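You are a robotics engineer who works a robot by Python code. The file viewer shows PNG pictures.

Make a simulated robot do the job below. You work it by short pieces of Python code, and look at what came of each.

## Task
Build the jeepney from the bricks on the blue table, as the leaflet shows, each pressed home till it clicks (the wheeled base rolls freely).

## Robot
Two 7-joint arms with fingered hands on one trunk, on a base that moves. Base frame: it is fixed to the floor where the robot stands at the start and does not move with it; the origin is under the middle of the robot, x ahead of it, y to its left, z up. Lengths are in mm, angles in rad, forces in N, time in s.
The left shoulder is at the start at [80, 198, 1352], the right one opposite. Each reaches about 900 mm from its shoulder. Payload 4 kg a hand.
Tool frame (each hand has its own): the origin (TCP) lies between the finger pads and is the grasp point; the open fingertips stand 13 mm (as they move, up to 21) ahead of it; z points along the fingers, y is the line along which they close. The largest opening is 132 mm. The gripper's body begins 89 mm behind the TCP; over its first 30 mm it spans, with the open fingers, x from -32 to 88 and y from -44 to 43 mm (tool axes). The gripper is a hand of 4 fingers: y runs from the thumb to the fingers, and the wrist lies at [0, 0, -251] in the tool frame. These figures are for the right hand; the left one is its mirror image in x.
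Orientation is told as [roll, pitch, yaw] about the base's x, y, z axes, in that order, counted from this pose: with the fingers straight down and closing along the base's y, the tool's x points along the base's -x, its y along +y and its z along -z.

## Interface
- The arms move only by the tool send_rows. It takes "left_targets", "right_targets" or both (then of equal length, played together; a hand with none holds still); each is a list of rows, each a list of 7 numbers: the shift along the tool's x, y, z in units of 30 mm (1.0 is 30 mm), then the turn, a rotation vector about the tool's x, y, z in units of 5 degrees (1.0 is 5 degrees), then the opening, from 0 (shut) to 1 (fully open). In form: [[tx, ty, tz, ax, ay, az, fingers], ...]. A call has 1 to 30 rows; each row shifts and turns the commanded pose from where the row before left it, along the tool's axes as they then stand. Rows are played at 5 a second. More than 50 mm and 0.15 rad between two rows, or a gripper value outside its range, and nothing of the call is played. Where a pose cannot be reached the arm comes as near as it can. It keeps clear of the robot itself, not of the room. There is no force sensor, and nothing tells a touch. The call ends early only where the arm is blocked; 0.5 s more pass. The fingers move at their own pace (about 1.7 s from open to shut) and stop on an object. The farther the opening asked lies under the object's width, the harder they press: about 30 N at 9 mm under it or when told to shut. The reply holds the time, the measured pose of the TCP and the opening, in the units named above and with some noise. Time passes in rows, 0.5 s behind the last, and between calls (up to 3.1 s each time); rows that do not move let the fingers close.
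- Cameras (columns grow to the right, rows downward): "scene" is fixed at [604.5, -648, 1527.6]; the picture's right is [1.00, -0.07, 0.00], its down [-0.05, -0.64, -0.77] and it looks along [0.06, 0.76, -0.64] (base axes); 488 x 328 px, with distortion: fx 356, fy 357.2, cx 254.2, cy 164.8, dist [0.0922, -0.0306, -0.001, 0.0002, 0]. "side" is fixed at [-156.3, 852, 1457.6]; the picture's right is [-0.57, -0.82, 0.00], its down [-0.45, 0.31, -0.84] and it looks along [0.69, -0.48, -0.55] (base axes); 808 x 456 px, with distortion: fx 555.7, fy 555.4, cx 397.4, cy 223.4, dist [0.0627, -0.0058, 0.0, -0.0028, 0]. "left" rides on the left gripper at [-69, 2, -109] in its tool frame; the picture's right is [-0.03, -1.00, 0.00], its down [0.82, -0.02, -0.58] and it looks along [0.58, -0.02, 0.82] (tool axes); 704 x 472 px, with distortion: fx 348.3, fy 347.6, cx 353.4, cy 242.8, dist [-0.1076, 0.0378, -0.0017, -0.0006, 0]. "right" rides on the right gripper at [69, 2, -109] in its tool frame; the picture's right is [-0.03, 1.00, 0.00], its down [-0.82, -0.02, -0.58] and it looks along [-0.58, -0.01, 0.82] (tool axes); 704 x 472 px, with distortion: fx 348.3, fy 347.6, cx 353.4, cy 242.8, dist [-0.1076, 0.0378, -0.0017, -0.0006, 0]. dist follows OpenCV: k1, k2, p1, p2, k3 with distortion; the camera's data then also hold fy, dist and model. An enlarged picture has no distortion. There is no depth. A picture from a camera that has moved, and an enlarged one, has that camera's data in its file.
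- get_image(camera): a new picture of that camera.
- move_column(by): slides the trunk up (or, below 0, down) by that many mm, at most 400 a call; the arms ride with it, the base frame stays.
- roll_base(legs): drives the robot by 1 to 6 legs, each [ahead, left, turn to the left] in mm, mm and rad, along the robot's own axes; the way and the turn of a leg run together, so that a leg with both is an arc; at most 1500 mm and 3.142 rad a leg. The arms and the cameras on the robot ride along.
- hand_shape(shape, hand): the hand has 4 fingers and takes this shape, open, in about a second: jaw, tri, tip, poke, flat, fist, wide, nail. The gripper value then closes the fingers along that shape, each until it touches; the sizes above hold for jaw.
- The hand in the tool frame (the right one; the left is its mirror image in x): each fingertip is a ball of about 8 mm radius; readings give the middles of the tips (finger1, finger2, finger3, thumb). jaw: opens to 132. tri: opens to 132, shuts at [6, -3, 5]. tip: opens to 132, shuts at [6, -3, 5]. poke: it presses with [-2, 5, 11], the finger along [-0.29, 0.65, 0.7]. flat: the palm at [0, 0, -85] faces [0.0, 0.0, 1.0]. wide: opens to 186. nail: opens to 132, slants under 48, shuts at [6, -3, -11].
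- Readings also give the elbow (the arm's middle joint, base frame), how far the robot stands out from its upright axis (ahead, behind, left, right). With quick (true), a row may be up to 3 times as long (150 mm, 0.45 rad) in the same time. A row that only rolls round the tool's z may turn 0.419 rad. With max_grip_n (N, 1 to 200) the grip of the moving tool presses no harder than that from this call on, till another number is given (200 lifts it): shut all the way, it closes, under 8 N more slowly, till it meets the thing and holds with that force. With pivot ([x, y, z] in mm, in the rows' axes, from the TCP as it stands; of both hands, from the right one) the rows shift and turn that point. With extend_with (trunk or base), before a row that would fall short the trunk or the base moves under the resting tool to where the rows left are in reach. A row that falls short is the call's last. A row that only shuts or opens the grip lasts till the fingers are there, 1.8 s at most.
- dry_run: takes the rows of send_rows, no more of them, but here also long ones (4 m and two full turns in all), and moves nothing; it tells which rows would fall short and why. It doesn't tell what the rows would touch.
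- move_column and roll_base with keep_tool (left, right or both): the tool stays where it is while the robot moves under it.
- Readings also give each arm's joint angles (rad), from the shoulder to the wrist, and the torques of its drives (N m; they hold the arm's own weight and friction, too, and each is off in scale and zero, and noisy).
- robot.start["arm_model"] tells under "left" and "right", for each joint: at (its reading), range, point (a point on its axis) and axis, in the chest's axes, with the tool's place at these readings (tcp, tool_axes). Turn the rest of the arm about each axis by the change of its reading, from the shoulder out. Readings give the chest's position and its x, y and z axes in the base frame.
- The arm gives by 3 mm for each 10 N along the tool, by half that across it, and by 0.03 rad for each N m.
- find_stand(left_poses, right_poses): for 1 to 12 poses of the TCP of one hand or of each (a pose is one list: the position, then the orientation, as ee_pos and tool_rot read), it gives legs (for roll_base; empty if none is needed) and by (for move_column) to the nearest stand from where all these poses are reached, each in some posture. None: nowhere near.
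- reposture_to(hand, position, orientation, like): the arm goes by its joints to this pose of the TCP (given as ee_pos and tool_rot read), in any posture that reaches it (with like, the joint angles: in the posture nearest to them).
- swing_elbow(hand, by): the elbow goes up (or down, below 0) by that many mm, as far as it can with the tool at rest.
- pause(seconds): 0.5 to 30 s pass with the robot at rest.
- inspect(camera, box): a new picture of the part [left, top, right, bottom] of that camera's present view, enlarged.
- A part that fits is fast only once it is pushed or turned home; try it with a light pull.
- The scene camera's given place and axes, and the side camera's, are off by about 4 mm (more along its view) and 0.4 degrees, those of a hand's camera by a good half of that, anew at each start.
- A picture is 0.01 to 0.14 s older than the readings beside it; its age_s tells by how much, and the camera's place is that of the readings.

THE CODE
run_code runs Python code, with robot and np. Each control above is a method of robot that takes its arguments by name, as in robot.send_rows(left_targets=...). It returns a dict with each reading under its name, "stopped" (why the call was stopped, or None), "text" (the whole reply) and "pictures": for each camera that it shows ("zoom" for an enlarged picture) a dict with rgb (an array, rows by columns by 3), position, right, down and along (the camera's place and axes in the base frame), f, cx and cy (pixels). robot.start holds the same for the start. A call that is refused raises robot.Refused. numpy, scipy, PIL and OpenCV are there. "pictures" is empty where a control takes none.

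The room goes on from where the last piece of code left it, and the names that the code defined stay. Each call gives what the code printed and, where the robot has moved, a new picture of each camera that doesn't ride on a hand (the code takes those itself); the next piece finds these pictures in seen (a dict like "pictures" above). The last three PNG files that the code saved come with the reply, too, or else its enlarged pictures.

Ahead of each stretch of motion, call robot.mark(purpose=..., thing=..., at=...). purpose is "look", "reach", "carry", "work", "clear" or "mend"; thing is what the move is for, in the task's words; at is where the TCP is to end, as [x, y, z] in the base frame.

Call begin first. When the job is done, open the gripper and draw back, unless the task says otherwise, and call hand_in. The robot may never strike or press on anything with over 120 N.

Request:
begin()

```text
The code runs in /workdir/runs/start0.
clock: 0.0
left_ee_pos: [378.9, 342.3, 968.4]
left_tool_rot: [0.002, -0.001, -0.001]
left_gripper_width: 131.9
left_shape: jaw
left_fingertips: [[-18.0, 73.5, 5.3], [18.2, 73.6, 4.9], [17.6, -74.4, 4.4], [-17.3, -73.5, 4.3]]
left_joint angles: [0.449, -0.721, 1.527, 1.159, 1.045, -2.58, 2.168]
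left_joint torques: [-0.15, 6.18, 10.74, 6.22, 0.08, -0.02, -0.05]
left_elbow: [110.2, 215.2, 1136.3]
right_ee_pos: [315.6, -45.0, 968.2]
right_tool_rot: [-0.001, 0.0, 0.0]
right_gripper_width: 131.9
right_shape: jaw
right_fingertips: [[18.3, 73.9, 5.2], [-18.1, 74.2, 4.8], [-18.6, -73.4, 5.5], [18.0, -73.9, 5.3]]
right_joint angles: [-0.576, -0.812, 1.33, 1.543, 1.847, 2.861, 0.852]
right_joint torques: [0.16, 3.97, 11.47, 6.48, -0.04, -0.11, -0.01]
right_elbow: [74.0, -202.6, 1110.9]
trunk travel left (down, up): [-762.0, 78.0]
robot x, y, heading: [-1.6, -0.4, 0.001]
stands out: [474.0, 275.0, 425.0, 344.0]
chest position: [1.5, 0.5, 1351.3]
chest axes: [[1.0, 0.0, -0.0009], [0.0, 1.0, -0.0004], [0.0009, 0.0004, 1.0]]
at 0 s; pictures: scene, side
```

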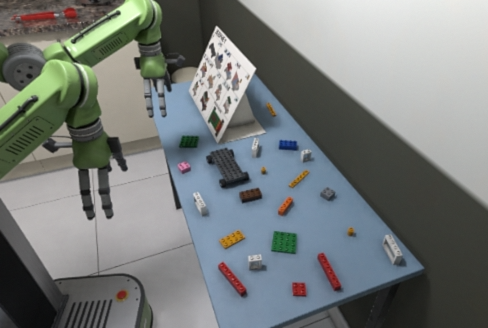

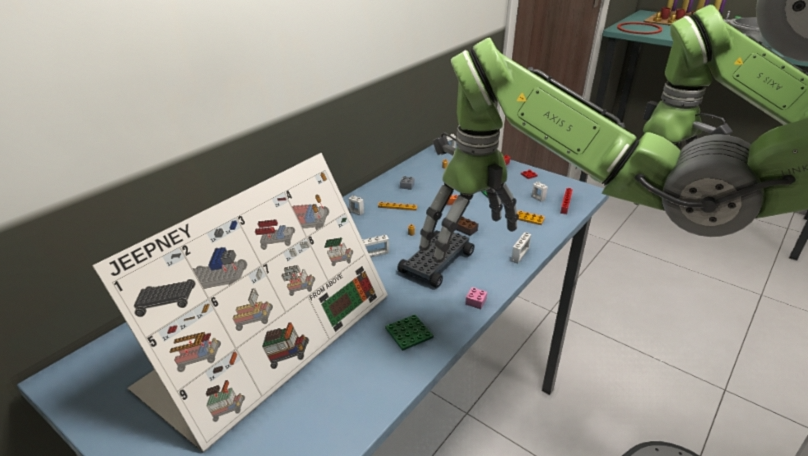

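```python
from PIL import Image
import cv2, os
def save(p,name,scale=1):
    im=Image.fromarray(np.asarray(p['rgb'] if isinstance(p,dict) else p).astype(np.uint8))
    if scale!=1: im=im.resize((int(im.width*scale),int(im.height*scale)),Image.LANCZOS)
    im.save(name)
r=robot.inspect(camera='side',box=[80,140,400,456])
print(r.keys(), r['text'])
z=r['pictures']['zoom']; print({k:v for k,v in z.items() if k!='rgb'}, z['rgb'].shape)
save(z,'leaf.png')
print(robot.start.keys()); print(robot.start['arm_model'])
for h in ['left','right']:
    p=robot.get_image(camera=h)['pictures'][h]; save(p,h+'.png')
    print({k:v for k,v in p.items() if k!='rgb'})
```

```text
dict_keys(['stopped', 'text', '1.45 times; it has an f, cx and cy of its own', 'pictures']) 1.45 times; it has an f, cx and cy of its own
{'position': array([-156.3,  852. , 1457.6]), 'right': array([-0.5699, -0.8217,  0.    ]), 'down': array([-0.4484,  0.311 , -0.838 ]), 'along': array([ 0.6886, -0.4776, -0.5457]), 'f': 806.8, 'cx': 599.2, 'cy': 120.9, 'age_s': 0.037} (455, 808, 3)
dict_keys(['stopped', 'text', 'clock', 'left_ee_pos', 'left_tool_rot', 'left_gripper_width', 'left_shape', 'left_fingertips', 'left_joint angles', 'left_joint torques', 'left_elbow', 'right_ee_pos', 'right_tool_rot', 'right_gripper_width', 'right_shape', 'right_fingertips', 'right_joint angles', 'right_joint torques', 'right_elbow', 'trunk travel left (down, up)', 'robot x, y, heading', 'stands out', 'chest position', 'chest axes', 'pictures', 'arm_model'])
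{'left': {'at': [0.4482, -0.7203, 1.52769, 1.1596, 1.04615, -2.57995, 2.1684], 'range': [[-1.8675, 1.8675], [-1.15192, 2.16421], [-0.45379, 1.65806], [0.03491, 2.56563], [-2.86234, 2.86234], [-2.86234, 2.86234], [-3.00197, 3.00197]], 'point': [[78.6, 196.9, 100.3], [78.7, 196.9, 0.3], [-21.0, 149.0, -126.0], [110.9, 212.4, -216.0], [204.6, 257.5, -211.4], [377.0, 340.4, -131.2], [377.2, 340.6, -201.2]], 'axis': [[-0.0009, -0.0004, 1.0], [0.4334, -0.9012, 0.0], [0.4334, -0.9012, 0.0], [0.4334, -0.9012, 0.0], [-0.831, -0.3997, -0.3868], [-0.4889, -0.7165, 0.4976], [-0.0017, -0.0024, 1.0]], 'slides': [False, False, False, False, False, False, False], 'tcp': [377.5, 341.0, -382.5], 'tool_axes': [[-1.0, 0.0013, -0.0017], [0.0013, 1.0, 0.0024], [0.0017, 0.0024, -1.0]]}, 'right': {'at': [-0.57578, -0.81193, 1.32942, 1.54305, 1.84708, 2.86007, 0.85207], 'range': [[-1.8675, 1.8675], [-1.15192, 2.16421], [-0.45379, 1.65806], [0.03491, 2.56563], [-2.86234, 2.86234], [-2.86234, 2.86234], [-3.00197, 3.00197]], 'point': [[78.6, -198.2, 100.2], [78.7, -198.1, 0.1], [-23.4, -264.4, -115.6], [72.7, -202.1, -243.6], [159.2, -145.9, -229.3], [312.7, -46.3, -131.5], [312.8, -46.2, -201.5]], 'axis': [[0.0009, 0.0004, -1.0], [0.5445, -0.8388, 0.0001], [0.5445, -0.8388, 0.0001], [0.5445, -0.8388, 0.0001], [0.7397, 0.4802, 0.4713], [0.5708, 0.6521, -0.499], [0.0011, 0.0008, -1.0]], 'slides': [False, False, False, False, False, False, False], 'tcp': [313.0, -46.1, -382.9], 'tool_axes': [[-1.0, 0.0001, -0.0011], [0.0001, 1.0, 0.0008], [0.0011, 0.0008, -1.0]]}}
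{'position': array([ 449.1,  341.5, 1077.1]), 'right': array([ 2.290e-02, -9.997e-01, -6.000e-04]), 'down': array([-0.8165, -0.019 ,  0.5771]), 'along': array([-0.577 , -0.0127, -0.8166]), 'f': 348.3, 'cx': 353.4, 'cy': 242.8, 'fy': 347.6, 'dist': array([-0.1076,  0.0378, -0.0017, -0.0006,  0.    ]), 'model': 'radial', 'age_s': 0.016}
{'position': array([ 245.6,  -44.1, 1078. ]), 'right': array([ 2.610e-02,  9.997e-01, -6.000e-04]), 'down': array([ 0.8166, -0.021 ,  0.5769]), 'along': array([ 0.5767, -0.0156, -0.8169]), 'f': 348.3, 'cx': 353.4, 'cy': 242.8, 'fy': 347.6, 'dist': array([-0.1076,  0.0378, -0.0017, -0.0006,  0.    ]), 'model': 'radial', 'age_s': 0.027}
at 0 s; pictures: leaf.png, left.png, right.png
```

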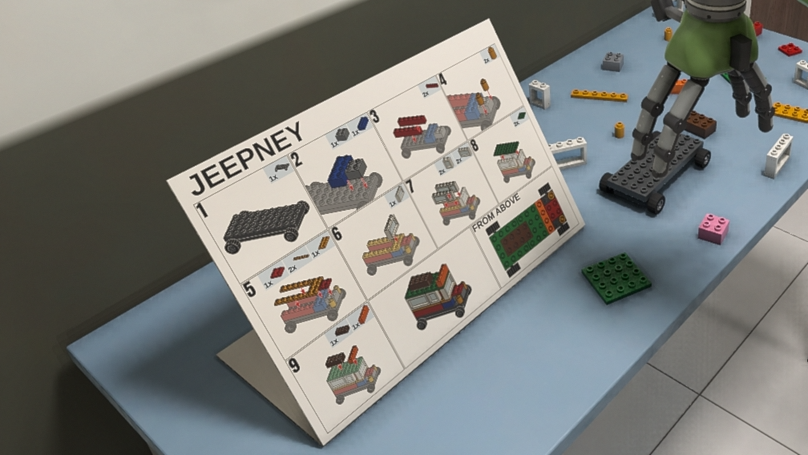

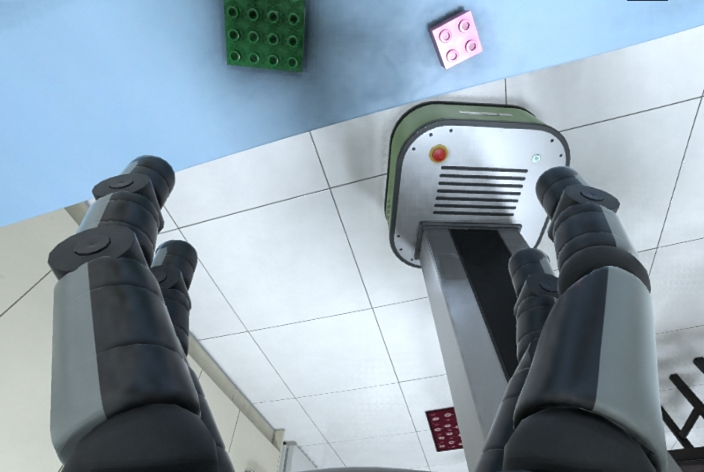

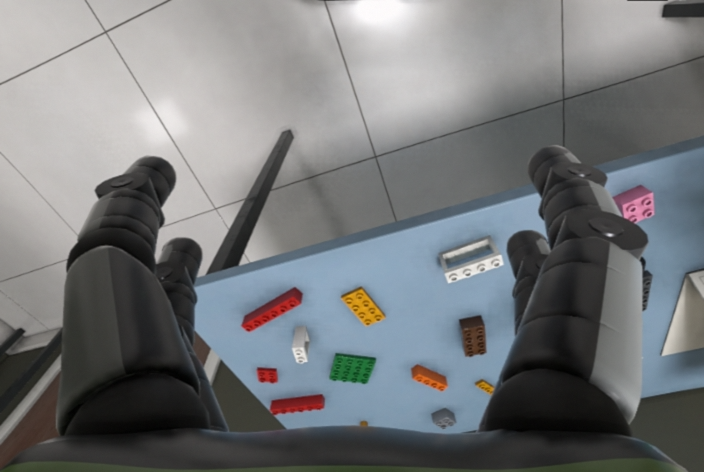

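```python
def undist_pts(uv,cam):
    K=np.array([[cam['f'],0,cam['cx']],[0,cam.get('fy',cam['f']),cam['cy']],[0,0,1.]])
    d=np.array(cam.get('dist',np.zeros(5)),float)
    return cv2.undistortPoints(np.array(uv,float).reshape(-1,1,2),K,d).reshape(-1,2)
def ray(uv,cam):
    n=undist_pts(uv,cam)
    d=n[:,:1]*np.array(cam['right'])+n[:,1:]*np.array(cam['down'])+np.array(cam['along'])
    return d/np.linalg.norm(d,axis=1,keepdims=True)
def hit(uv,cam,z):
    d=ray(uv,cam); o=np.array(cam['position'],float)
    return o+d*((z-o[2])/d[:,2:3])
def proj(P,cam):
    P=np.array(P,float).reshape(-1,3)-np.array(cam['position'],float)
    X=P@np.array(cam['right']);Y=P@np.array(cam['down']);Z=P@np.array(cam['along'])
    x=X/Z;y=Y/Z
    k1,k2,p1,p2,k3=cam.get('dist',np.zeros(5))
    r2=x*x+y*y; g=1+k1*r2+k2*r2**2+k3*r2**3
    xd=x*g+2*p1*x*y+p2*(r2+2*x*x); yd=y*g+p1*(r2+2*y*y)+2*p2*x*y
    return np.stack([xd*cam['f']+cam['cx'],yd*cam.get('fy',cam['f'])+cam['cy']],1)
def zoom(cam,box):
    return robot.inspect(camera=cam,box=[int(b) for b in box])['pictures']['zoom']
S0=robot.start['pictures']
for k in S0: print(k,{a:b for a,b in S0[k].items() if a!='rgb'})
for i,b in enumerate([[110,250,245,326],[175,205,310,281],[240,160,375,236]]):
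    z=zoom('side',b); print(z['f']); save(z,f'z{i}.png',1.5)
```

```text
scene {'position': array([ 604.5, -648. , 1527.6]), 'right': array([ 0.9974, -0.0726,  0.    ]), 'down': array([-0.0467, -0.6422, -0.7651]), 'along': array([ 0.0555,  0.7631, -0.6439]), 'f': 356.0, 'cx': 254.2, 'cy': 164.8, 'fy': 357.2, 'dist': array([ 0.0922, -0.0306, -0.001 ,  0.0002,  0.    ]), 'model': 'radial', 'age_s': 0.022}
right {'position': array([ 245.6,  -44.1, 1078. ]), 'right': array([ 2.610e-02,  9.997e-01, -6.000e-04]), 'down': array([ 0.8166, -0.021 ,  0.5769]), 'along': array([ 0.5767, -0.0156, -0.8169]), 'f': 348.3, 'cx': 353.4, 'cy': 242.8, 'fy': 347.6, 'dist': array([-0.1076,  0.0378, -0.0017, -0.0006,  0.    ]), 'model': 'radial', 'age_s': 0.027}
left {'position': array([ 449.1,  341.5, 1077.1]), 'right': array([ 2.290e-02, -9.997e-01, -6.000e-04]), 'down': array([-0.8165, -0.019 ,  0.5771]), 'along': array([-0.577 , -0.0127, -0.8166]), 'f': 348.3, 'cx': 353.4, 'cy': 242.8, 'fy': 347.6, 'dist': array([-0.1076,  0.0378, -0.0017, -0.0006,  0.    ]), 'model': 'radial', 'age_s': 0.016}
side {'position': array([-156.3,  852. , 1457.6]), 'right': array([-0.5699, -0.8217,  0.    ]), 'down': array([-0.4484,  0.311 , -0.838 ]), 'along': array([ 0.6886, -0.4776, -0.5457]), 'f': 555.7, 'cx': 397.4, 'cy': 223.4, 'fy': 555.4, 'dist': array([ 0.0627, -0.0058,  0.    , -0.0028,  0.    ]), 'model': 'radial', 'age_s': 0.037}
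3343.3
3336.1
3328.9
at 0 s; pictures: z0.png, z1.png, z2.png
```

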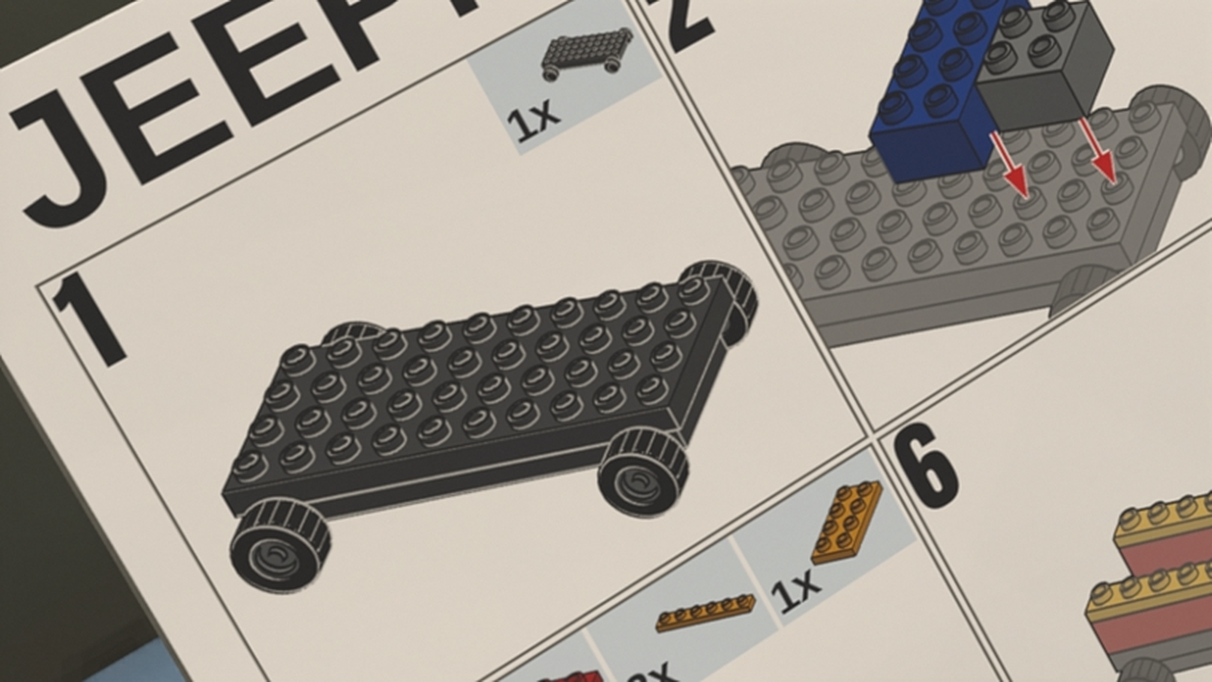

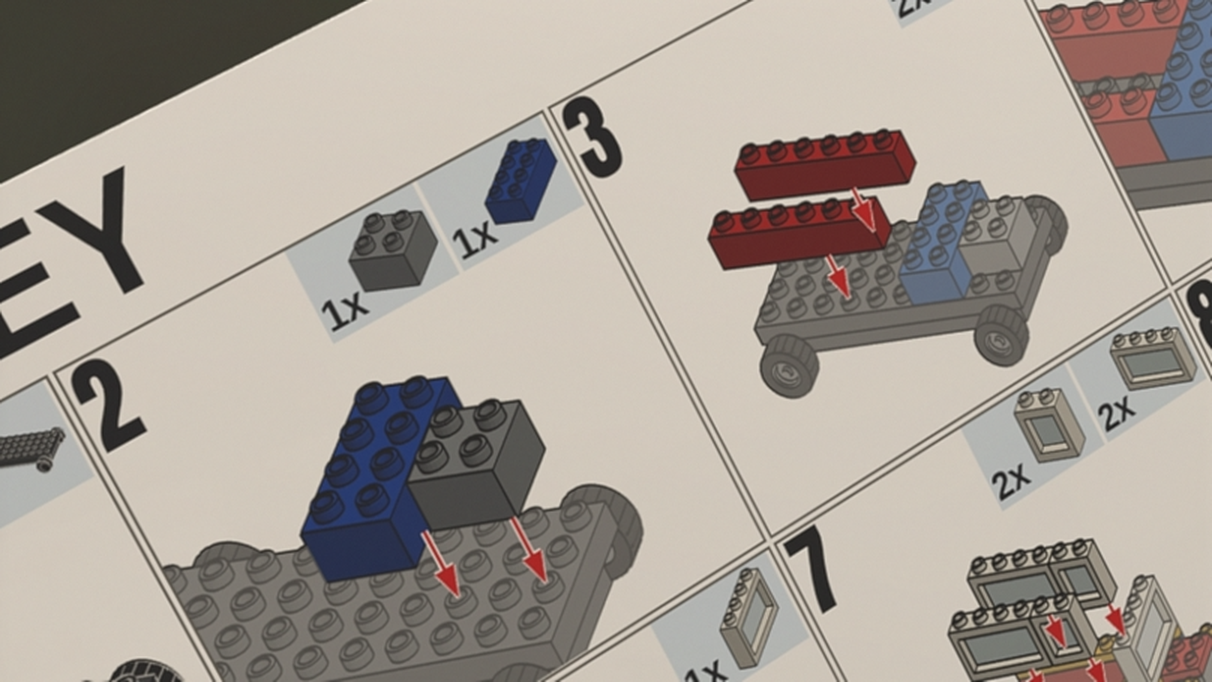

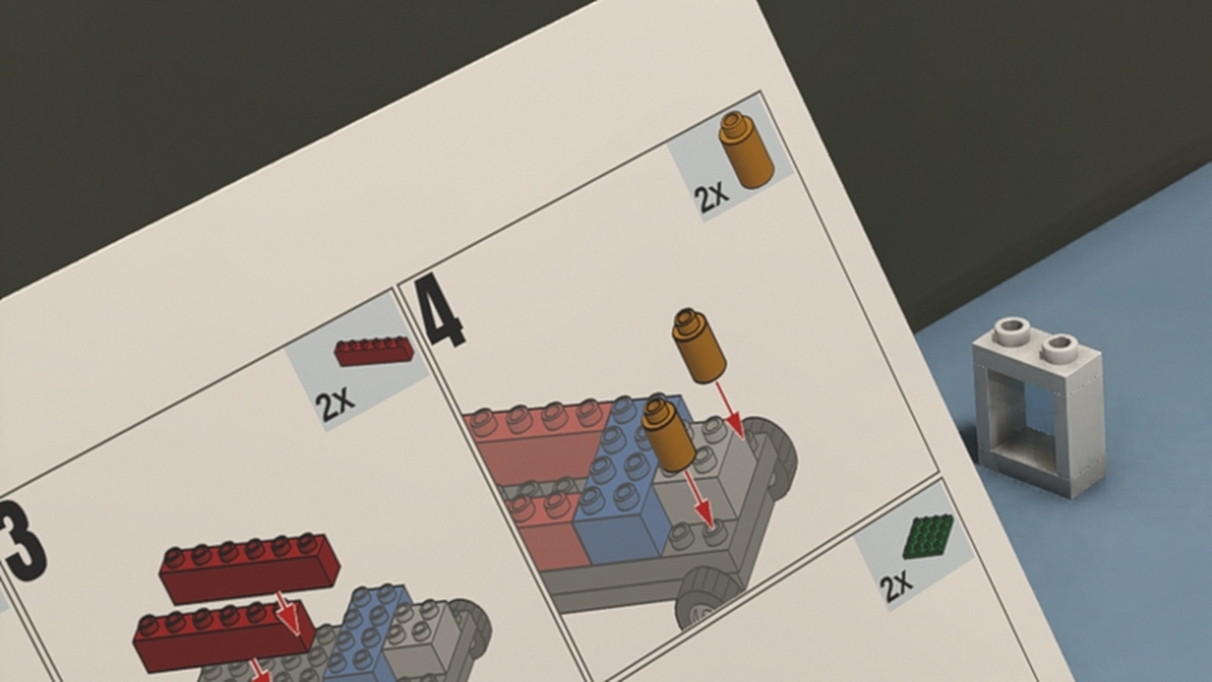

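```python
side=S0['side']
# corners of leaflet in side picture (TL,TR,BR,BL)
cs=np.array([[94,265],[321,153],[387,296],[204,450]],float)
dirs=ray(cs,side)
Rs=np.array([side['right'],side['down'],side['along']])
n=(dirs@Rs.T); n=n[:,:2]/n[:,2:]
W,H=3000,2120
Hm=cv2.getPerspectiveTransform(np.float32([[0,0],[W,0],[W,H],[0,H]]),np.float32(n))
gx,gy=np.meshgrid(np.arange(W),np.arange(H))
q=np.stack([gx,gy,np.ones_like(gx)],-1)@Hm.T
q=q[...,:2]/q[...,2:]
D=np.concatenate([q,np.ones((H,W,1))],-1)@Rs
acc=np.zeros((H,W,3));ws=np.zeros((H,W))
for x0 in range(85,380,95):
  for y0 in range(145,440,55):
    z=zoom('side',[x0,y0,x0+134,min(y0+75,456)])
    Rz=np.array([z['right'],z['down'],z['along']])
    c=D@Rz.T; u=(c[...,0]/c[...,2]*z['f']+z['cx']).astype(np.float32); v=(c[...,1]/c[...,2]*z['f']+z['cy']).astype(np.float32)
    h,w=z['rgb'].shape[:2]
    wt=np.clip(np.minimum(np.minimum(u,w-1-u),np.minimum(v,h-1-v)),0,40)
    im=cv2.remap(z['rgb'].astype(np.float32),u,v,cv2.INTER_CUBIC)
    acc+=im*wt[...,None]; ws+=wt
leaf=np.clip(acc/np.maximum(ws,1e-6)[...,None],0,255).astype(np.uint8)
save(leaf,'leaf.png',0.55)
save(leaf[800:1480,0:1520],'l1.png')
save(leaf[800:1480,1480:3000],'l2.png')
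```

```text
at 0 s; pictures: leaf.png, l1.png, l2.png
```

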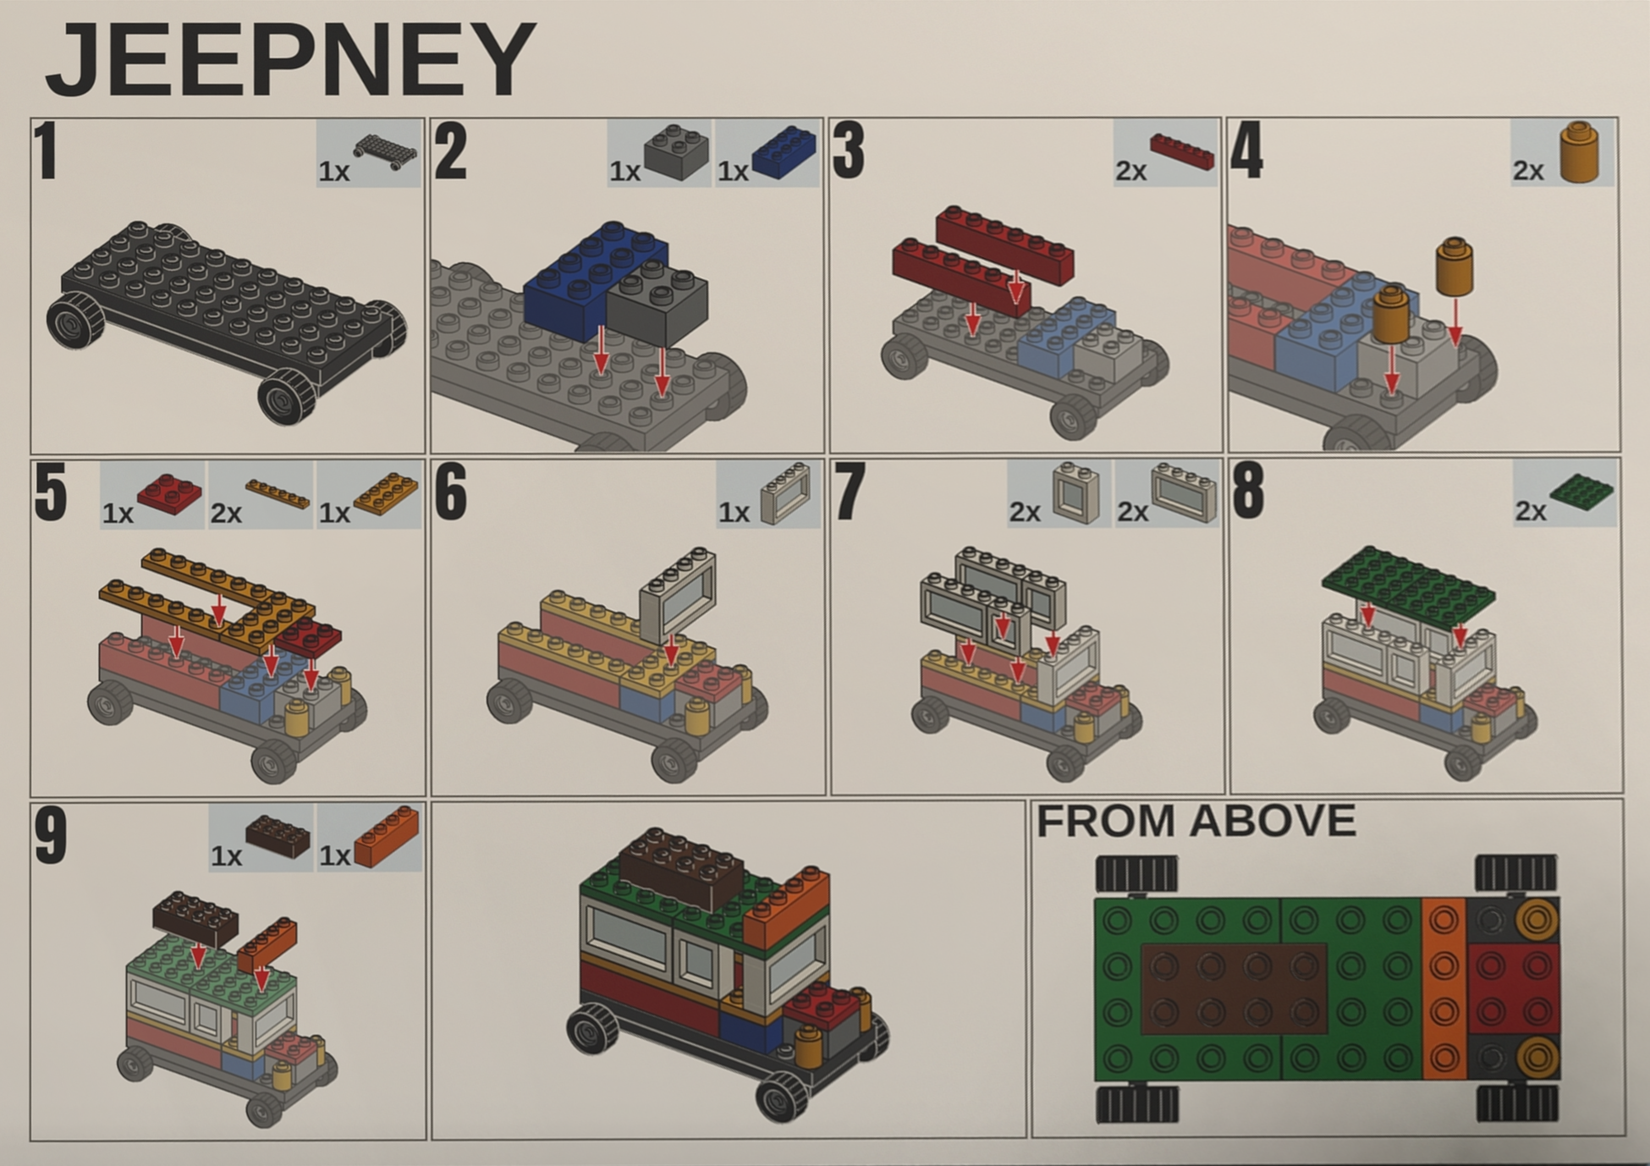

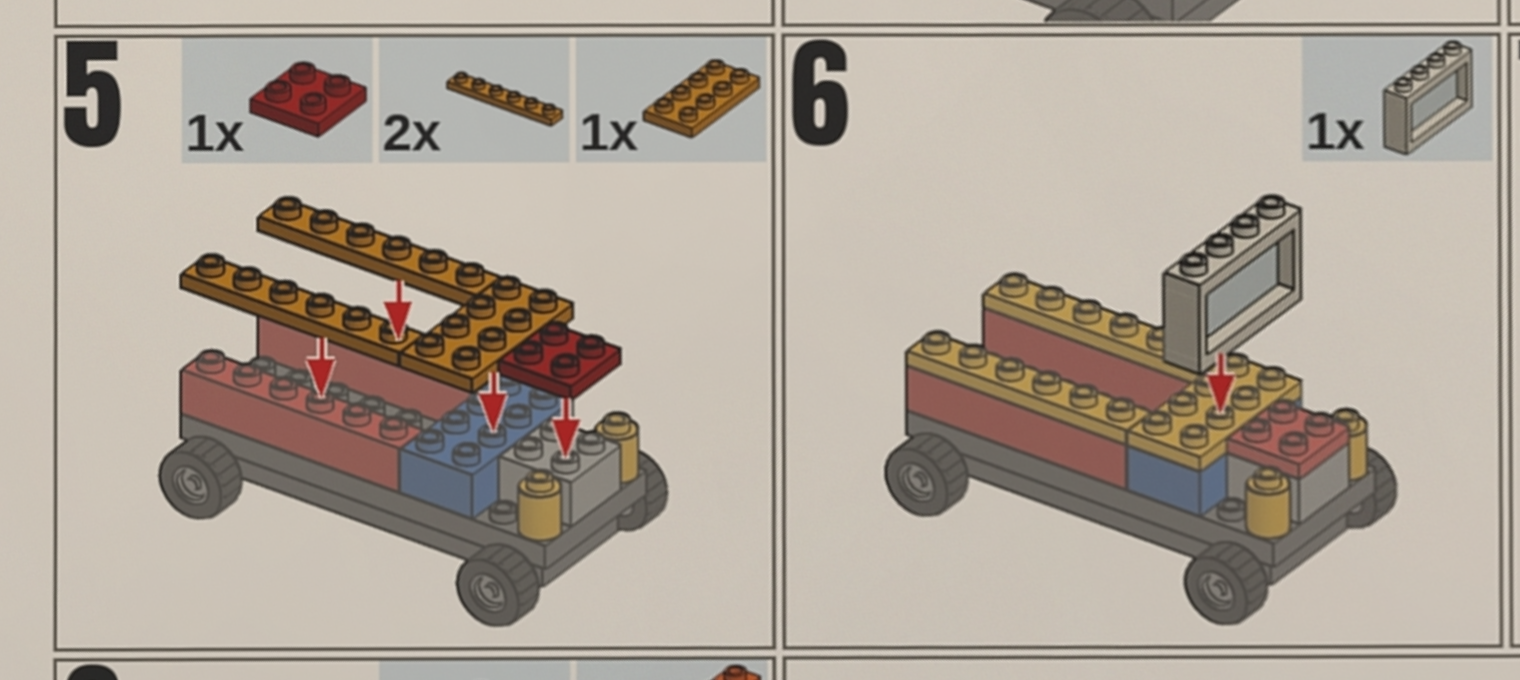

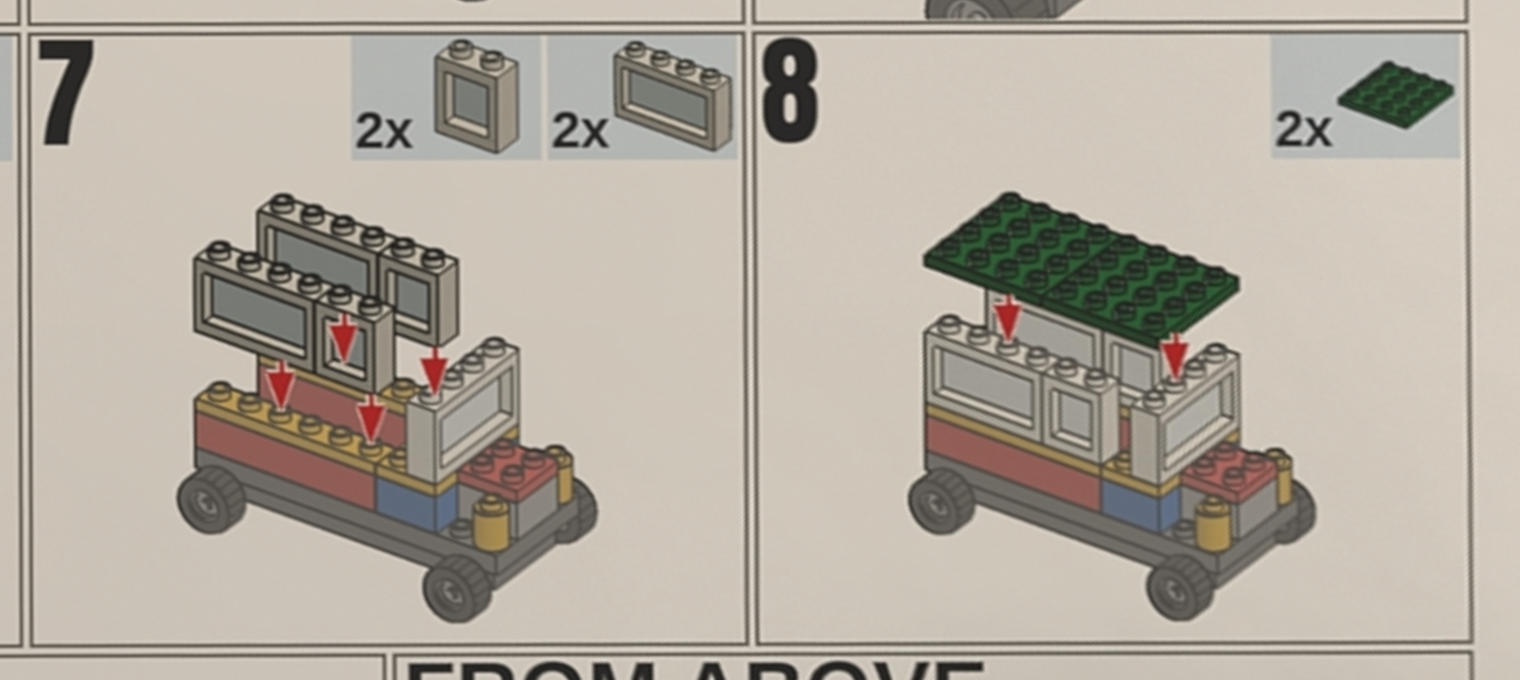

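```python
scene=S0['scene']
Z={}
for i,b in enumerate([[165,120,325,228],[200,200,390,328],[260,90,420,200]]):
    z=zoom('scene',b); Z[i]=z; print(z['f'],z['rgb'].shape); save(z,f'z{i}.png',2.5)
```

```text
1085.5 (327, 488, 3)
923.7 (327, 488, 3)
1066.9 (327, 488, 3)
at 0 s; pictures: z0.png, z1.png, z2.png
```

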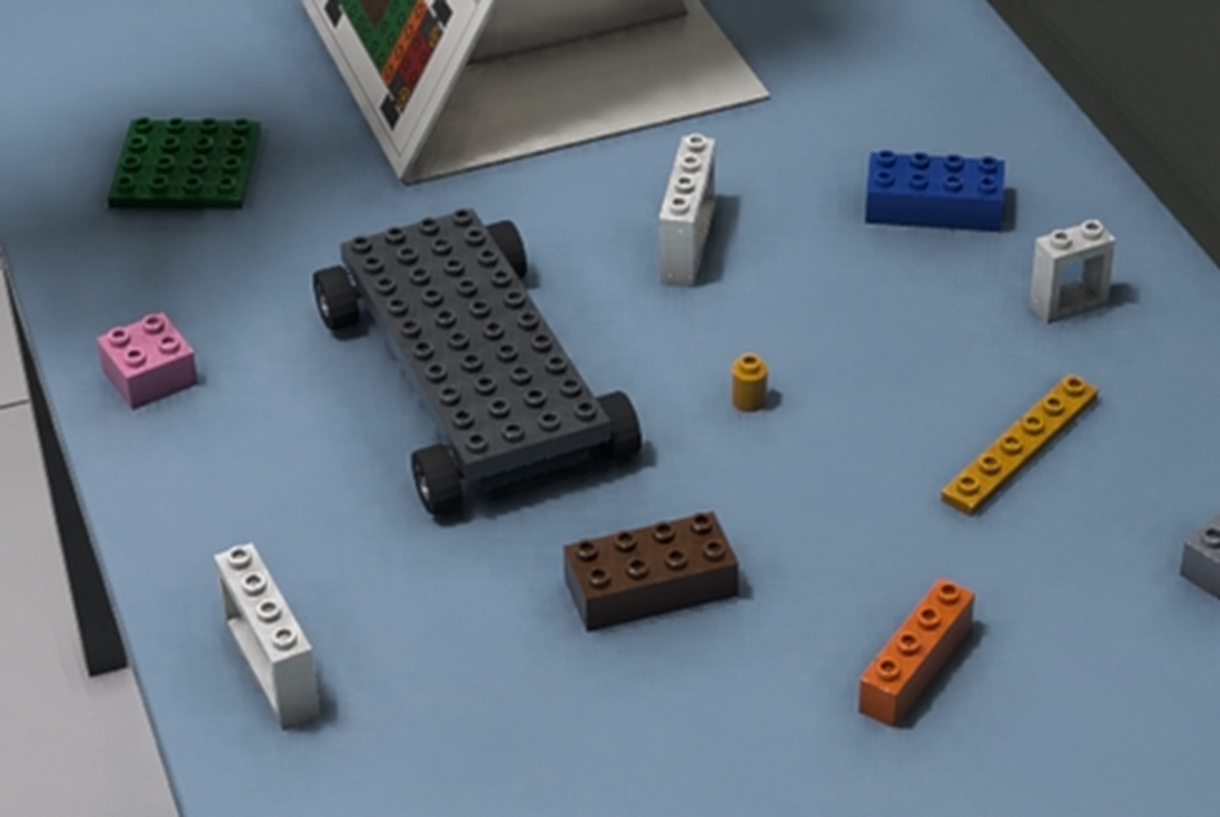

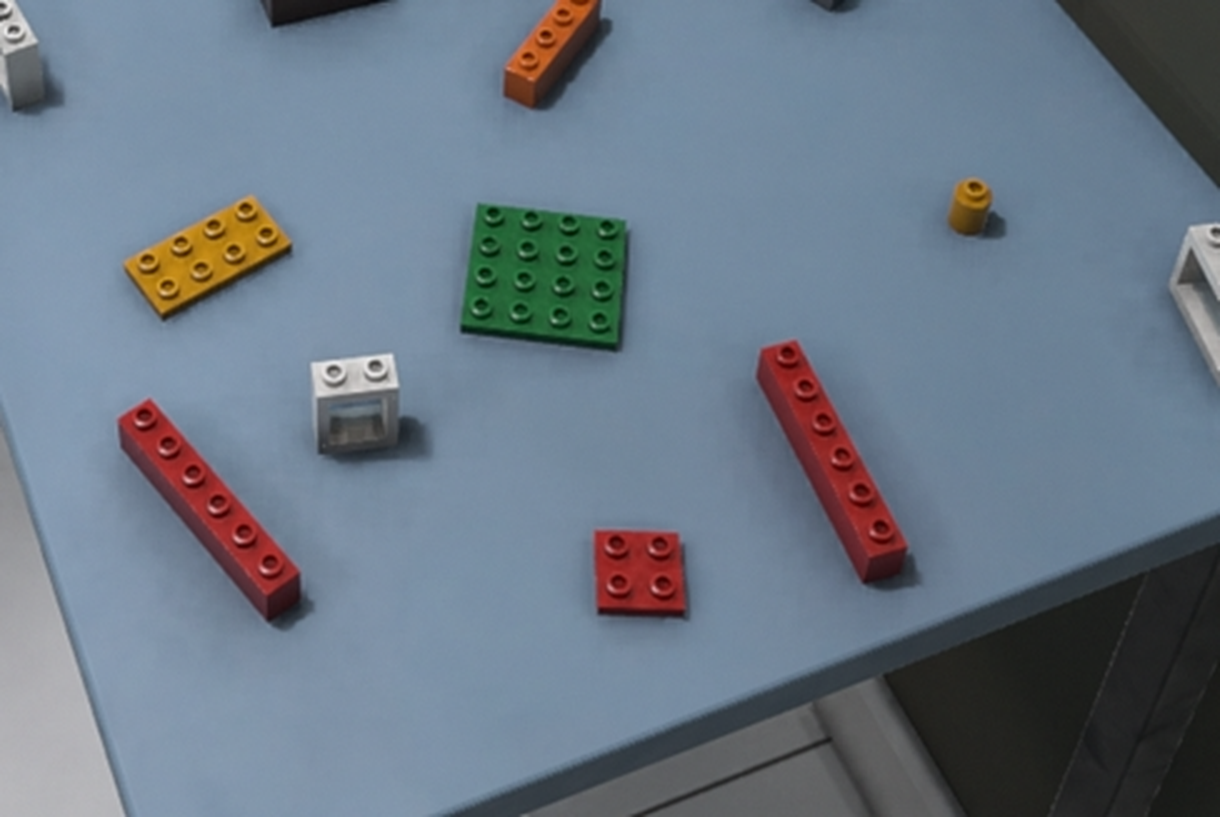

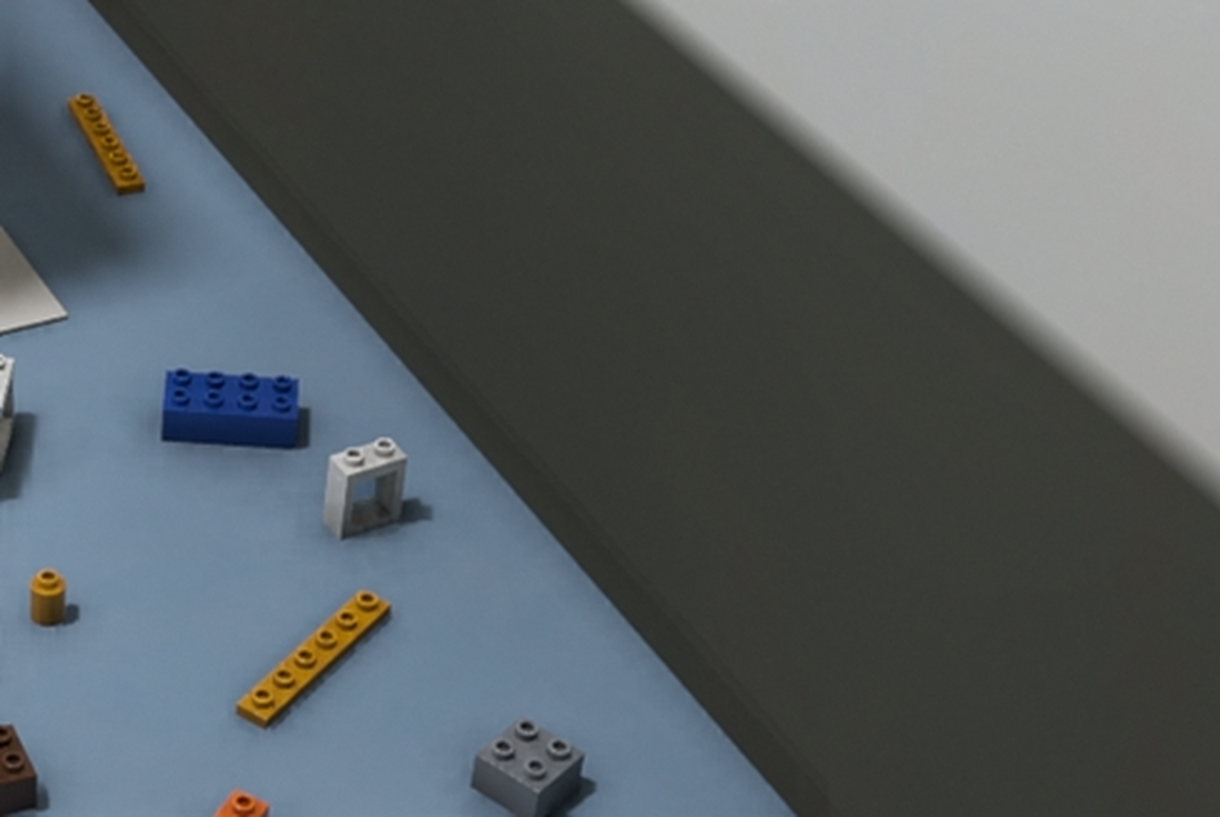

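```python
Z[3]=zoom('side',[370,230,530,360]); save(Z[3],'z0.png',1.5)
Z[4]=zoom('right',[230,220,520,430]); save(Z[4],'z1.png',1.8)
Z[5]=zoom('side',[440,130,610,240]); save(Z[5],'z2.png',1.5)
```

```text
at 0 s; pictures: z0.png, z1.png, z2.png
```

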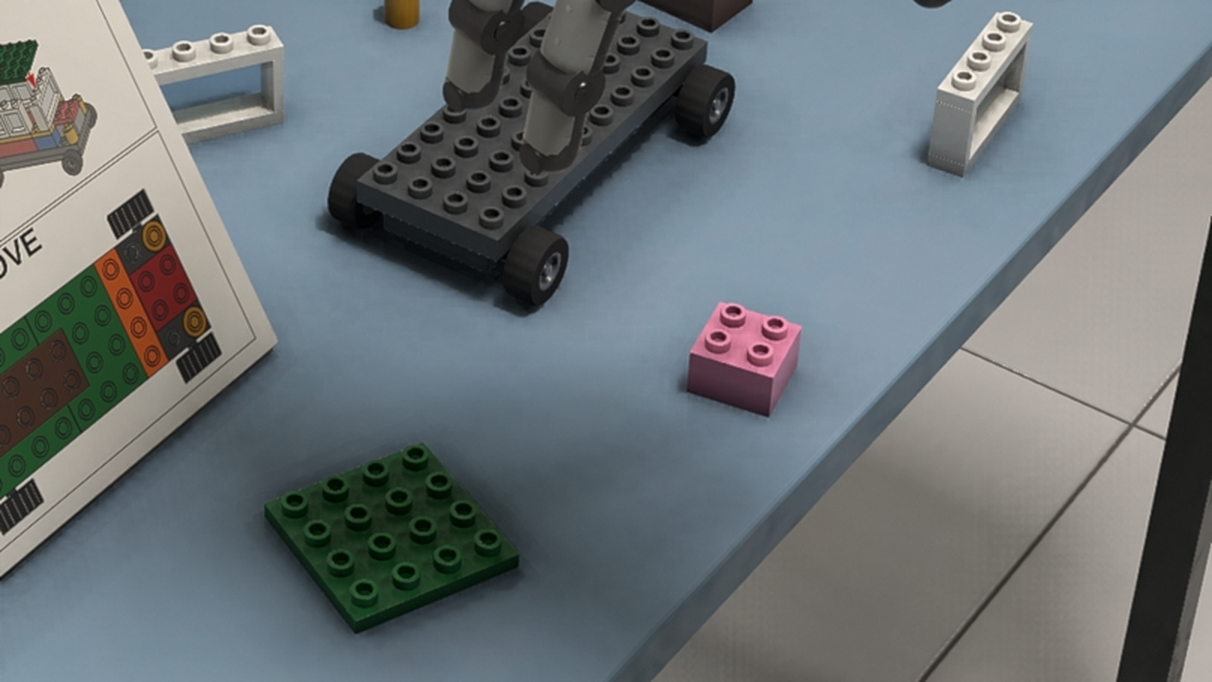

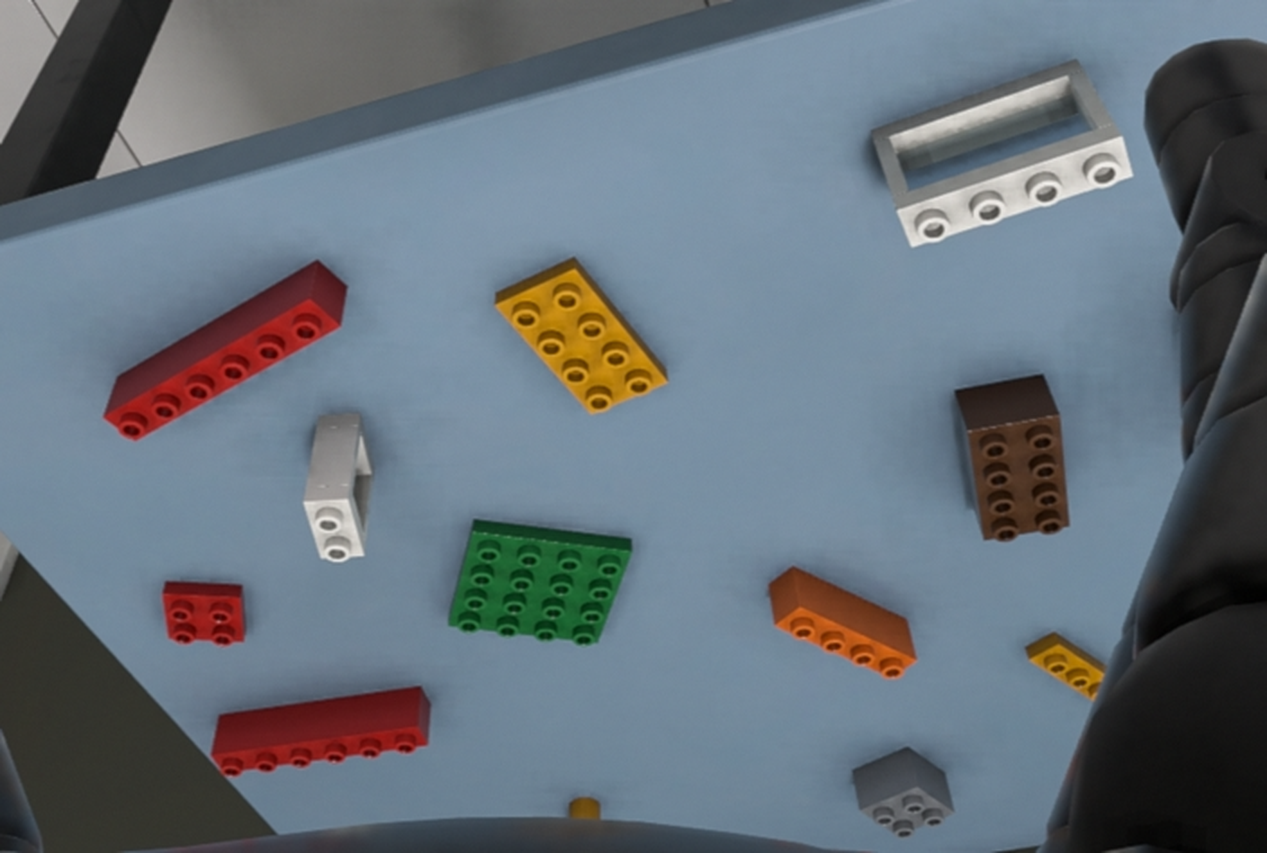

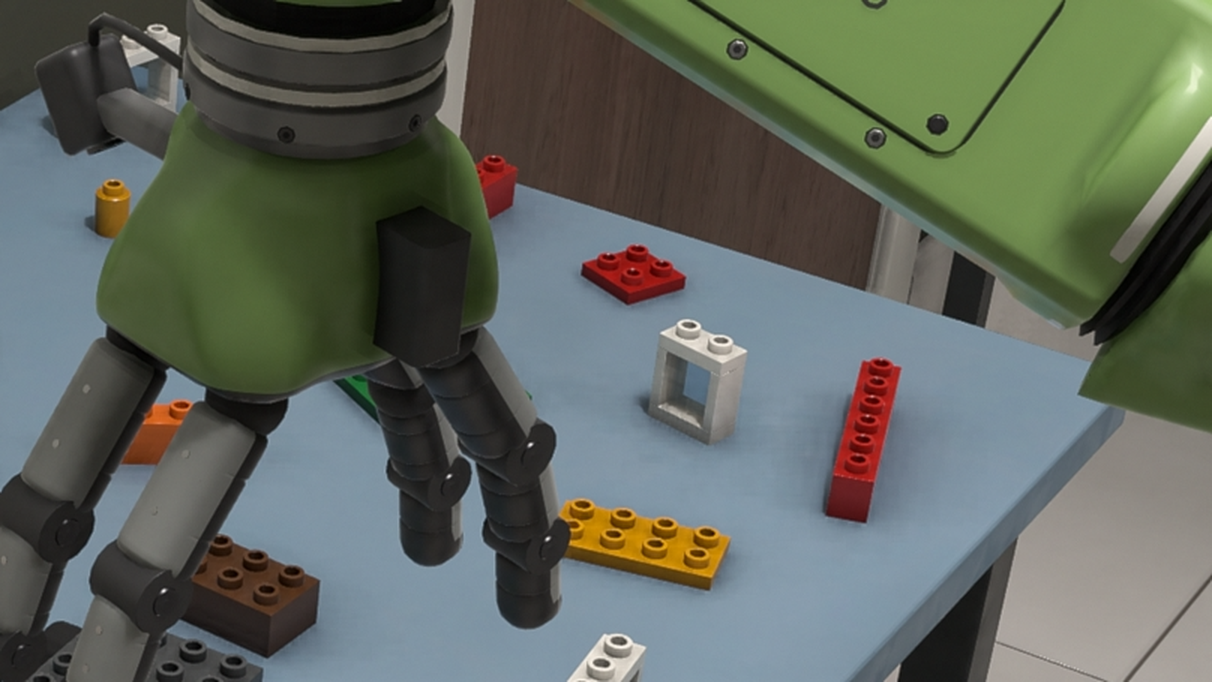

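```python
def tri(obs):
    A=np.zeros((3,3));b=np.zeros(3);L=[]
    for cam,uv in obs:
        d=ray([uv],cam)[0];o=np.array(cam['position'],float)
        M=np.eye(3)-np.outer(d,d);A+=M;b+=M@o;L.append((M,o))
    p=np.linalg.solve(A,b)
    return p,[round(float(np.linalg.norm(M@(p-o))),1) for M,o in L]
def px(u,v,s): return ((u+.5)/s-.5,(v+.5)/s-.5)
np.set_printoptions(precision=2,suppress=True,linewidth=150)
T={
'win a':[(Z[0],px(238,555,2.5)),(Z[3],px(963,76,1.5)),(Z[4],px(1103,172,1.8))],
'win b':[(Z[0],px(285,635,2.5)),(Z[3],px(1008,19,1.5)),(Z[4],px(933,227,1.8))],
'red a':[(Z[1],px(143,414,2.5)),(Z[5],px(857,461,1.5)),(Z[4],px(307,328,1.8))],
'red b':[(Z[1],px(270,563,2.5)),(Z[5],px(881,364,1.5)),(Z[4],px(131,428,1.8))],
'yp a':[(Z[1],px(148,260,2.5)),(Z[5],px(698,555,1.5)),(Z[4],px(567,298,1.8))],
'base a':[(Z[0],px(360,242,2.5)),(Z[3],px(491,215,1.5))],
'base b':[(Z[0],px(463,215,2.5)),(Z[3],px(384,171,1.5))],
'base c':[(Z[0],px(477,440,2.5)),(Z[3],px(683,37,1.5))],
'gr a':[(Z[0],px(124,184,2.5)),(Z[3],px(488,541,1.5))],
'gr b':[(Z[0],px(241,125,2.5)),(Z[3],px(294,502,1.5))],
}
R={}
for k,o in T.items():
    R[k],e=tri(o);print(k,R[k],e)
for a,b,n in [('win a','win b',3),('red a','red b',5),('base a','base b',3),('base a','base c',9),('gr a','gr b',3*2**.5)]:
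    print(np.linalg.norm(R[a]-R[b])/n)
```

```text
win a [484.25 106.32 788.12] [6.1, 4.2, 2.1]
win b [503.47  62.08 787.97] [6.7, 4.7, 2.2]
red a [ 557.42 -127.09  769.71] [6.7, 4.5, 2.3]
red b [ 603.12 -193.68  770.04] [6.5, 4.6, 2.0]
yp a [559.05 -43.29 756.45] [6.8, 4.8, 2.1]
base a [527.7  308.65 782.04] [5.1, 5.1]
base b [573.57 325.16 781.63] [5.3, 5.3]
base c [577.05 172.91 782.39] [5.7, 5.7]
gr a [412.73 396.88 755.03] [5.0, 5.0]
gr b [465.76 440.16 755.32] [5.1, 5.1]
16.07898822266145
16.153675514912006
16.25023594892826
16.047794101713002
16.134530274442756
at 0 s; pictures: none, as the robot has not moved
```

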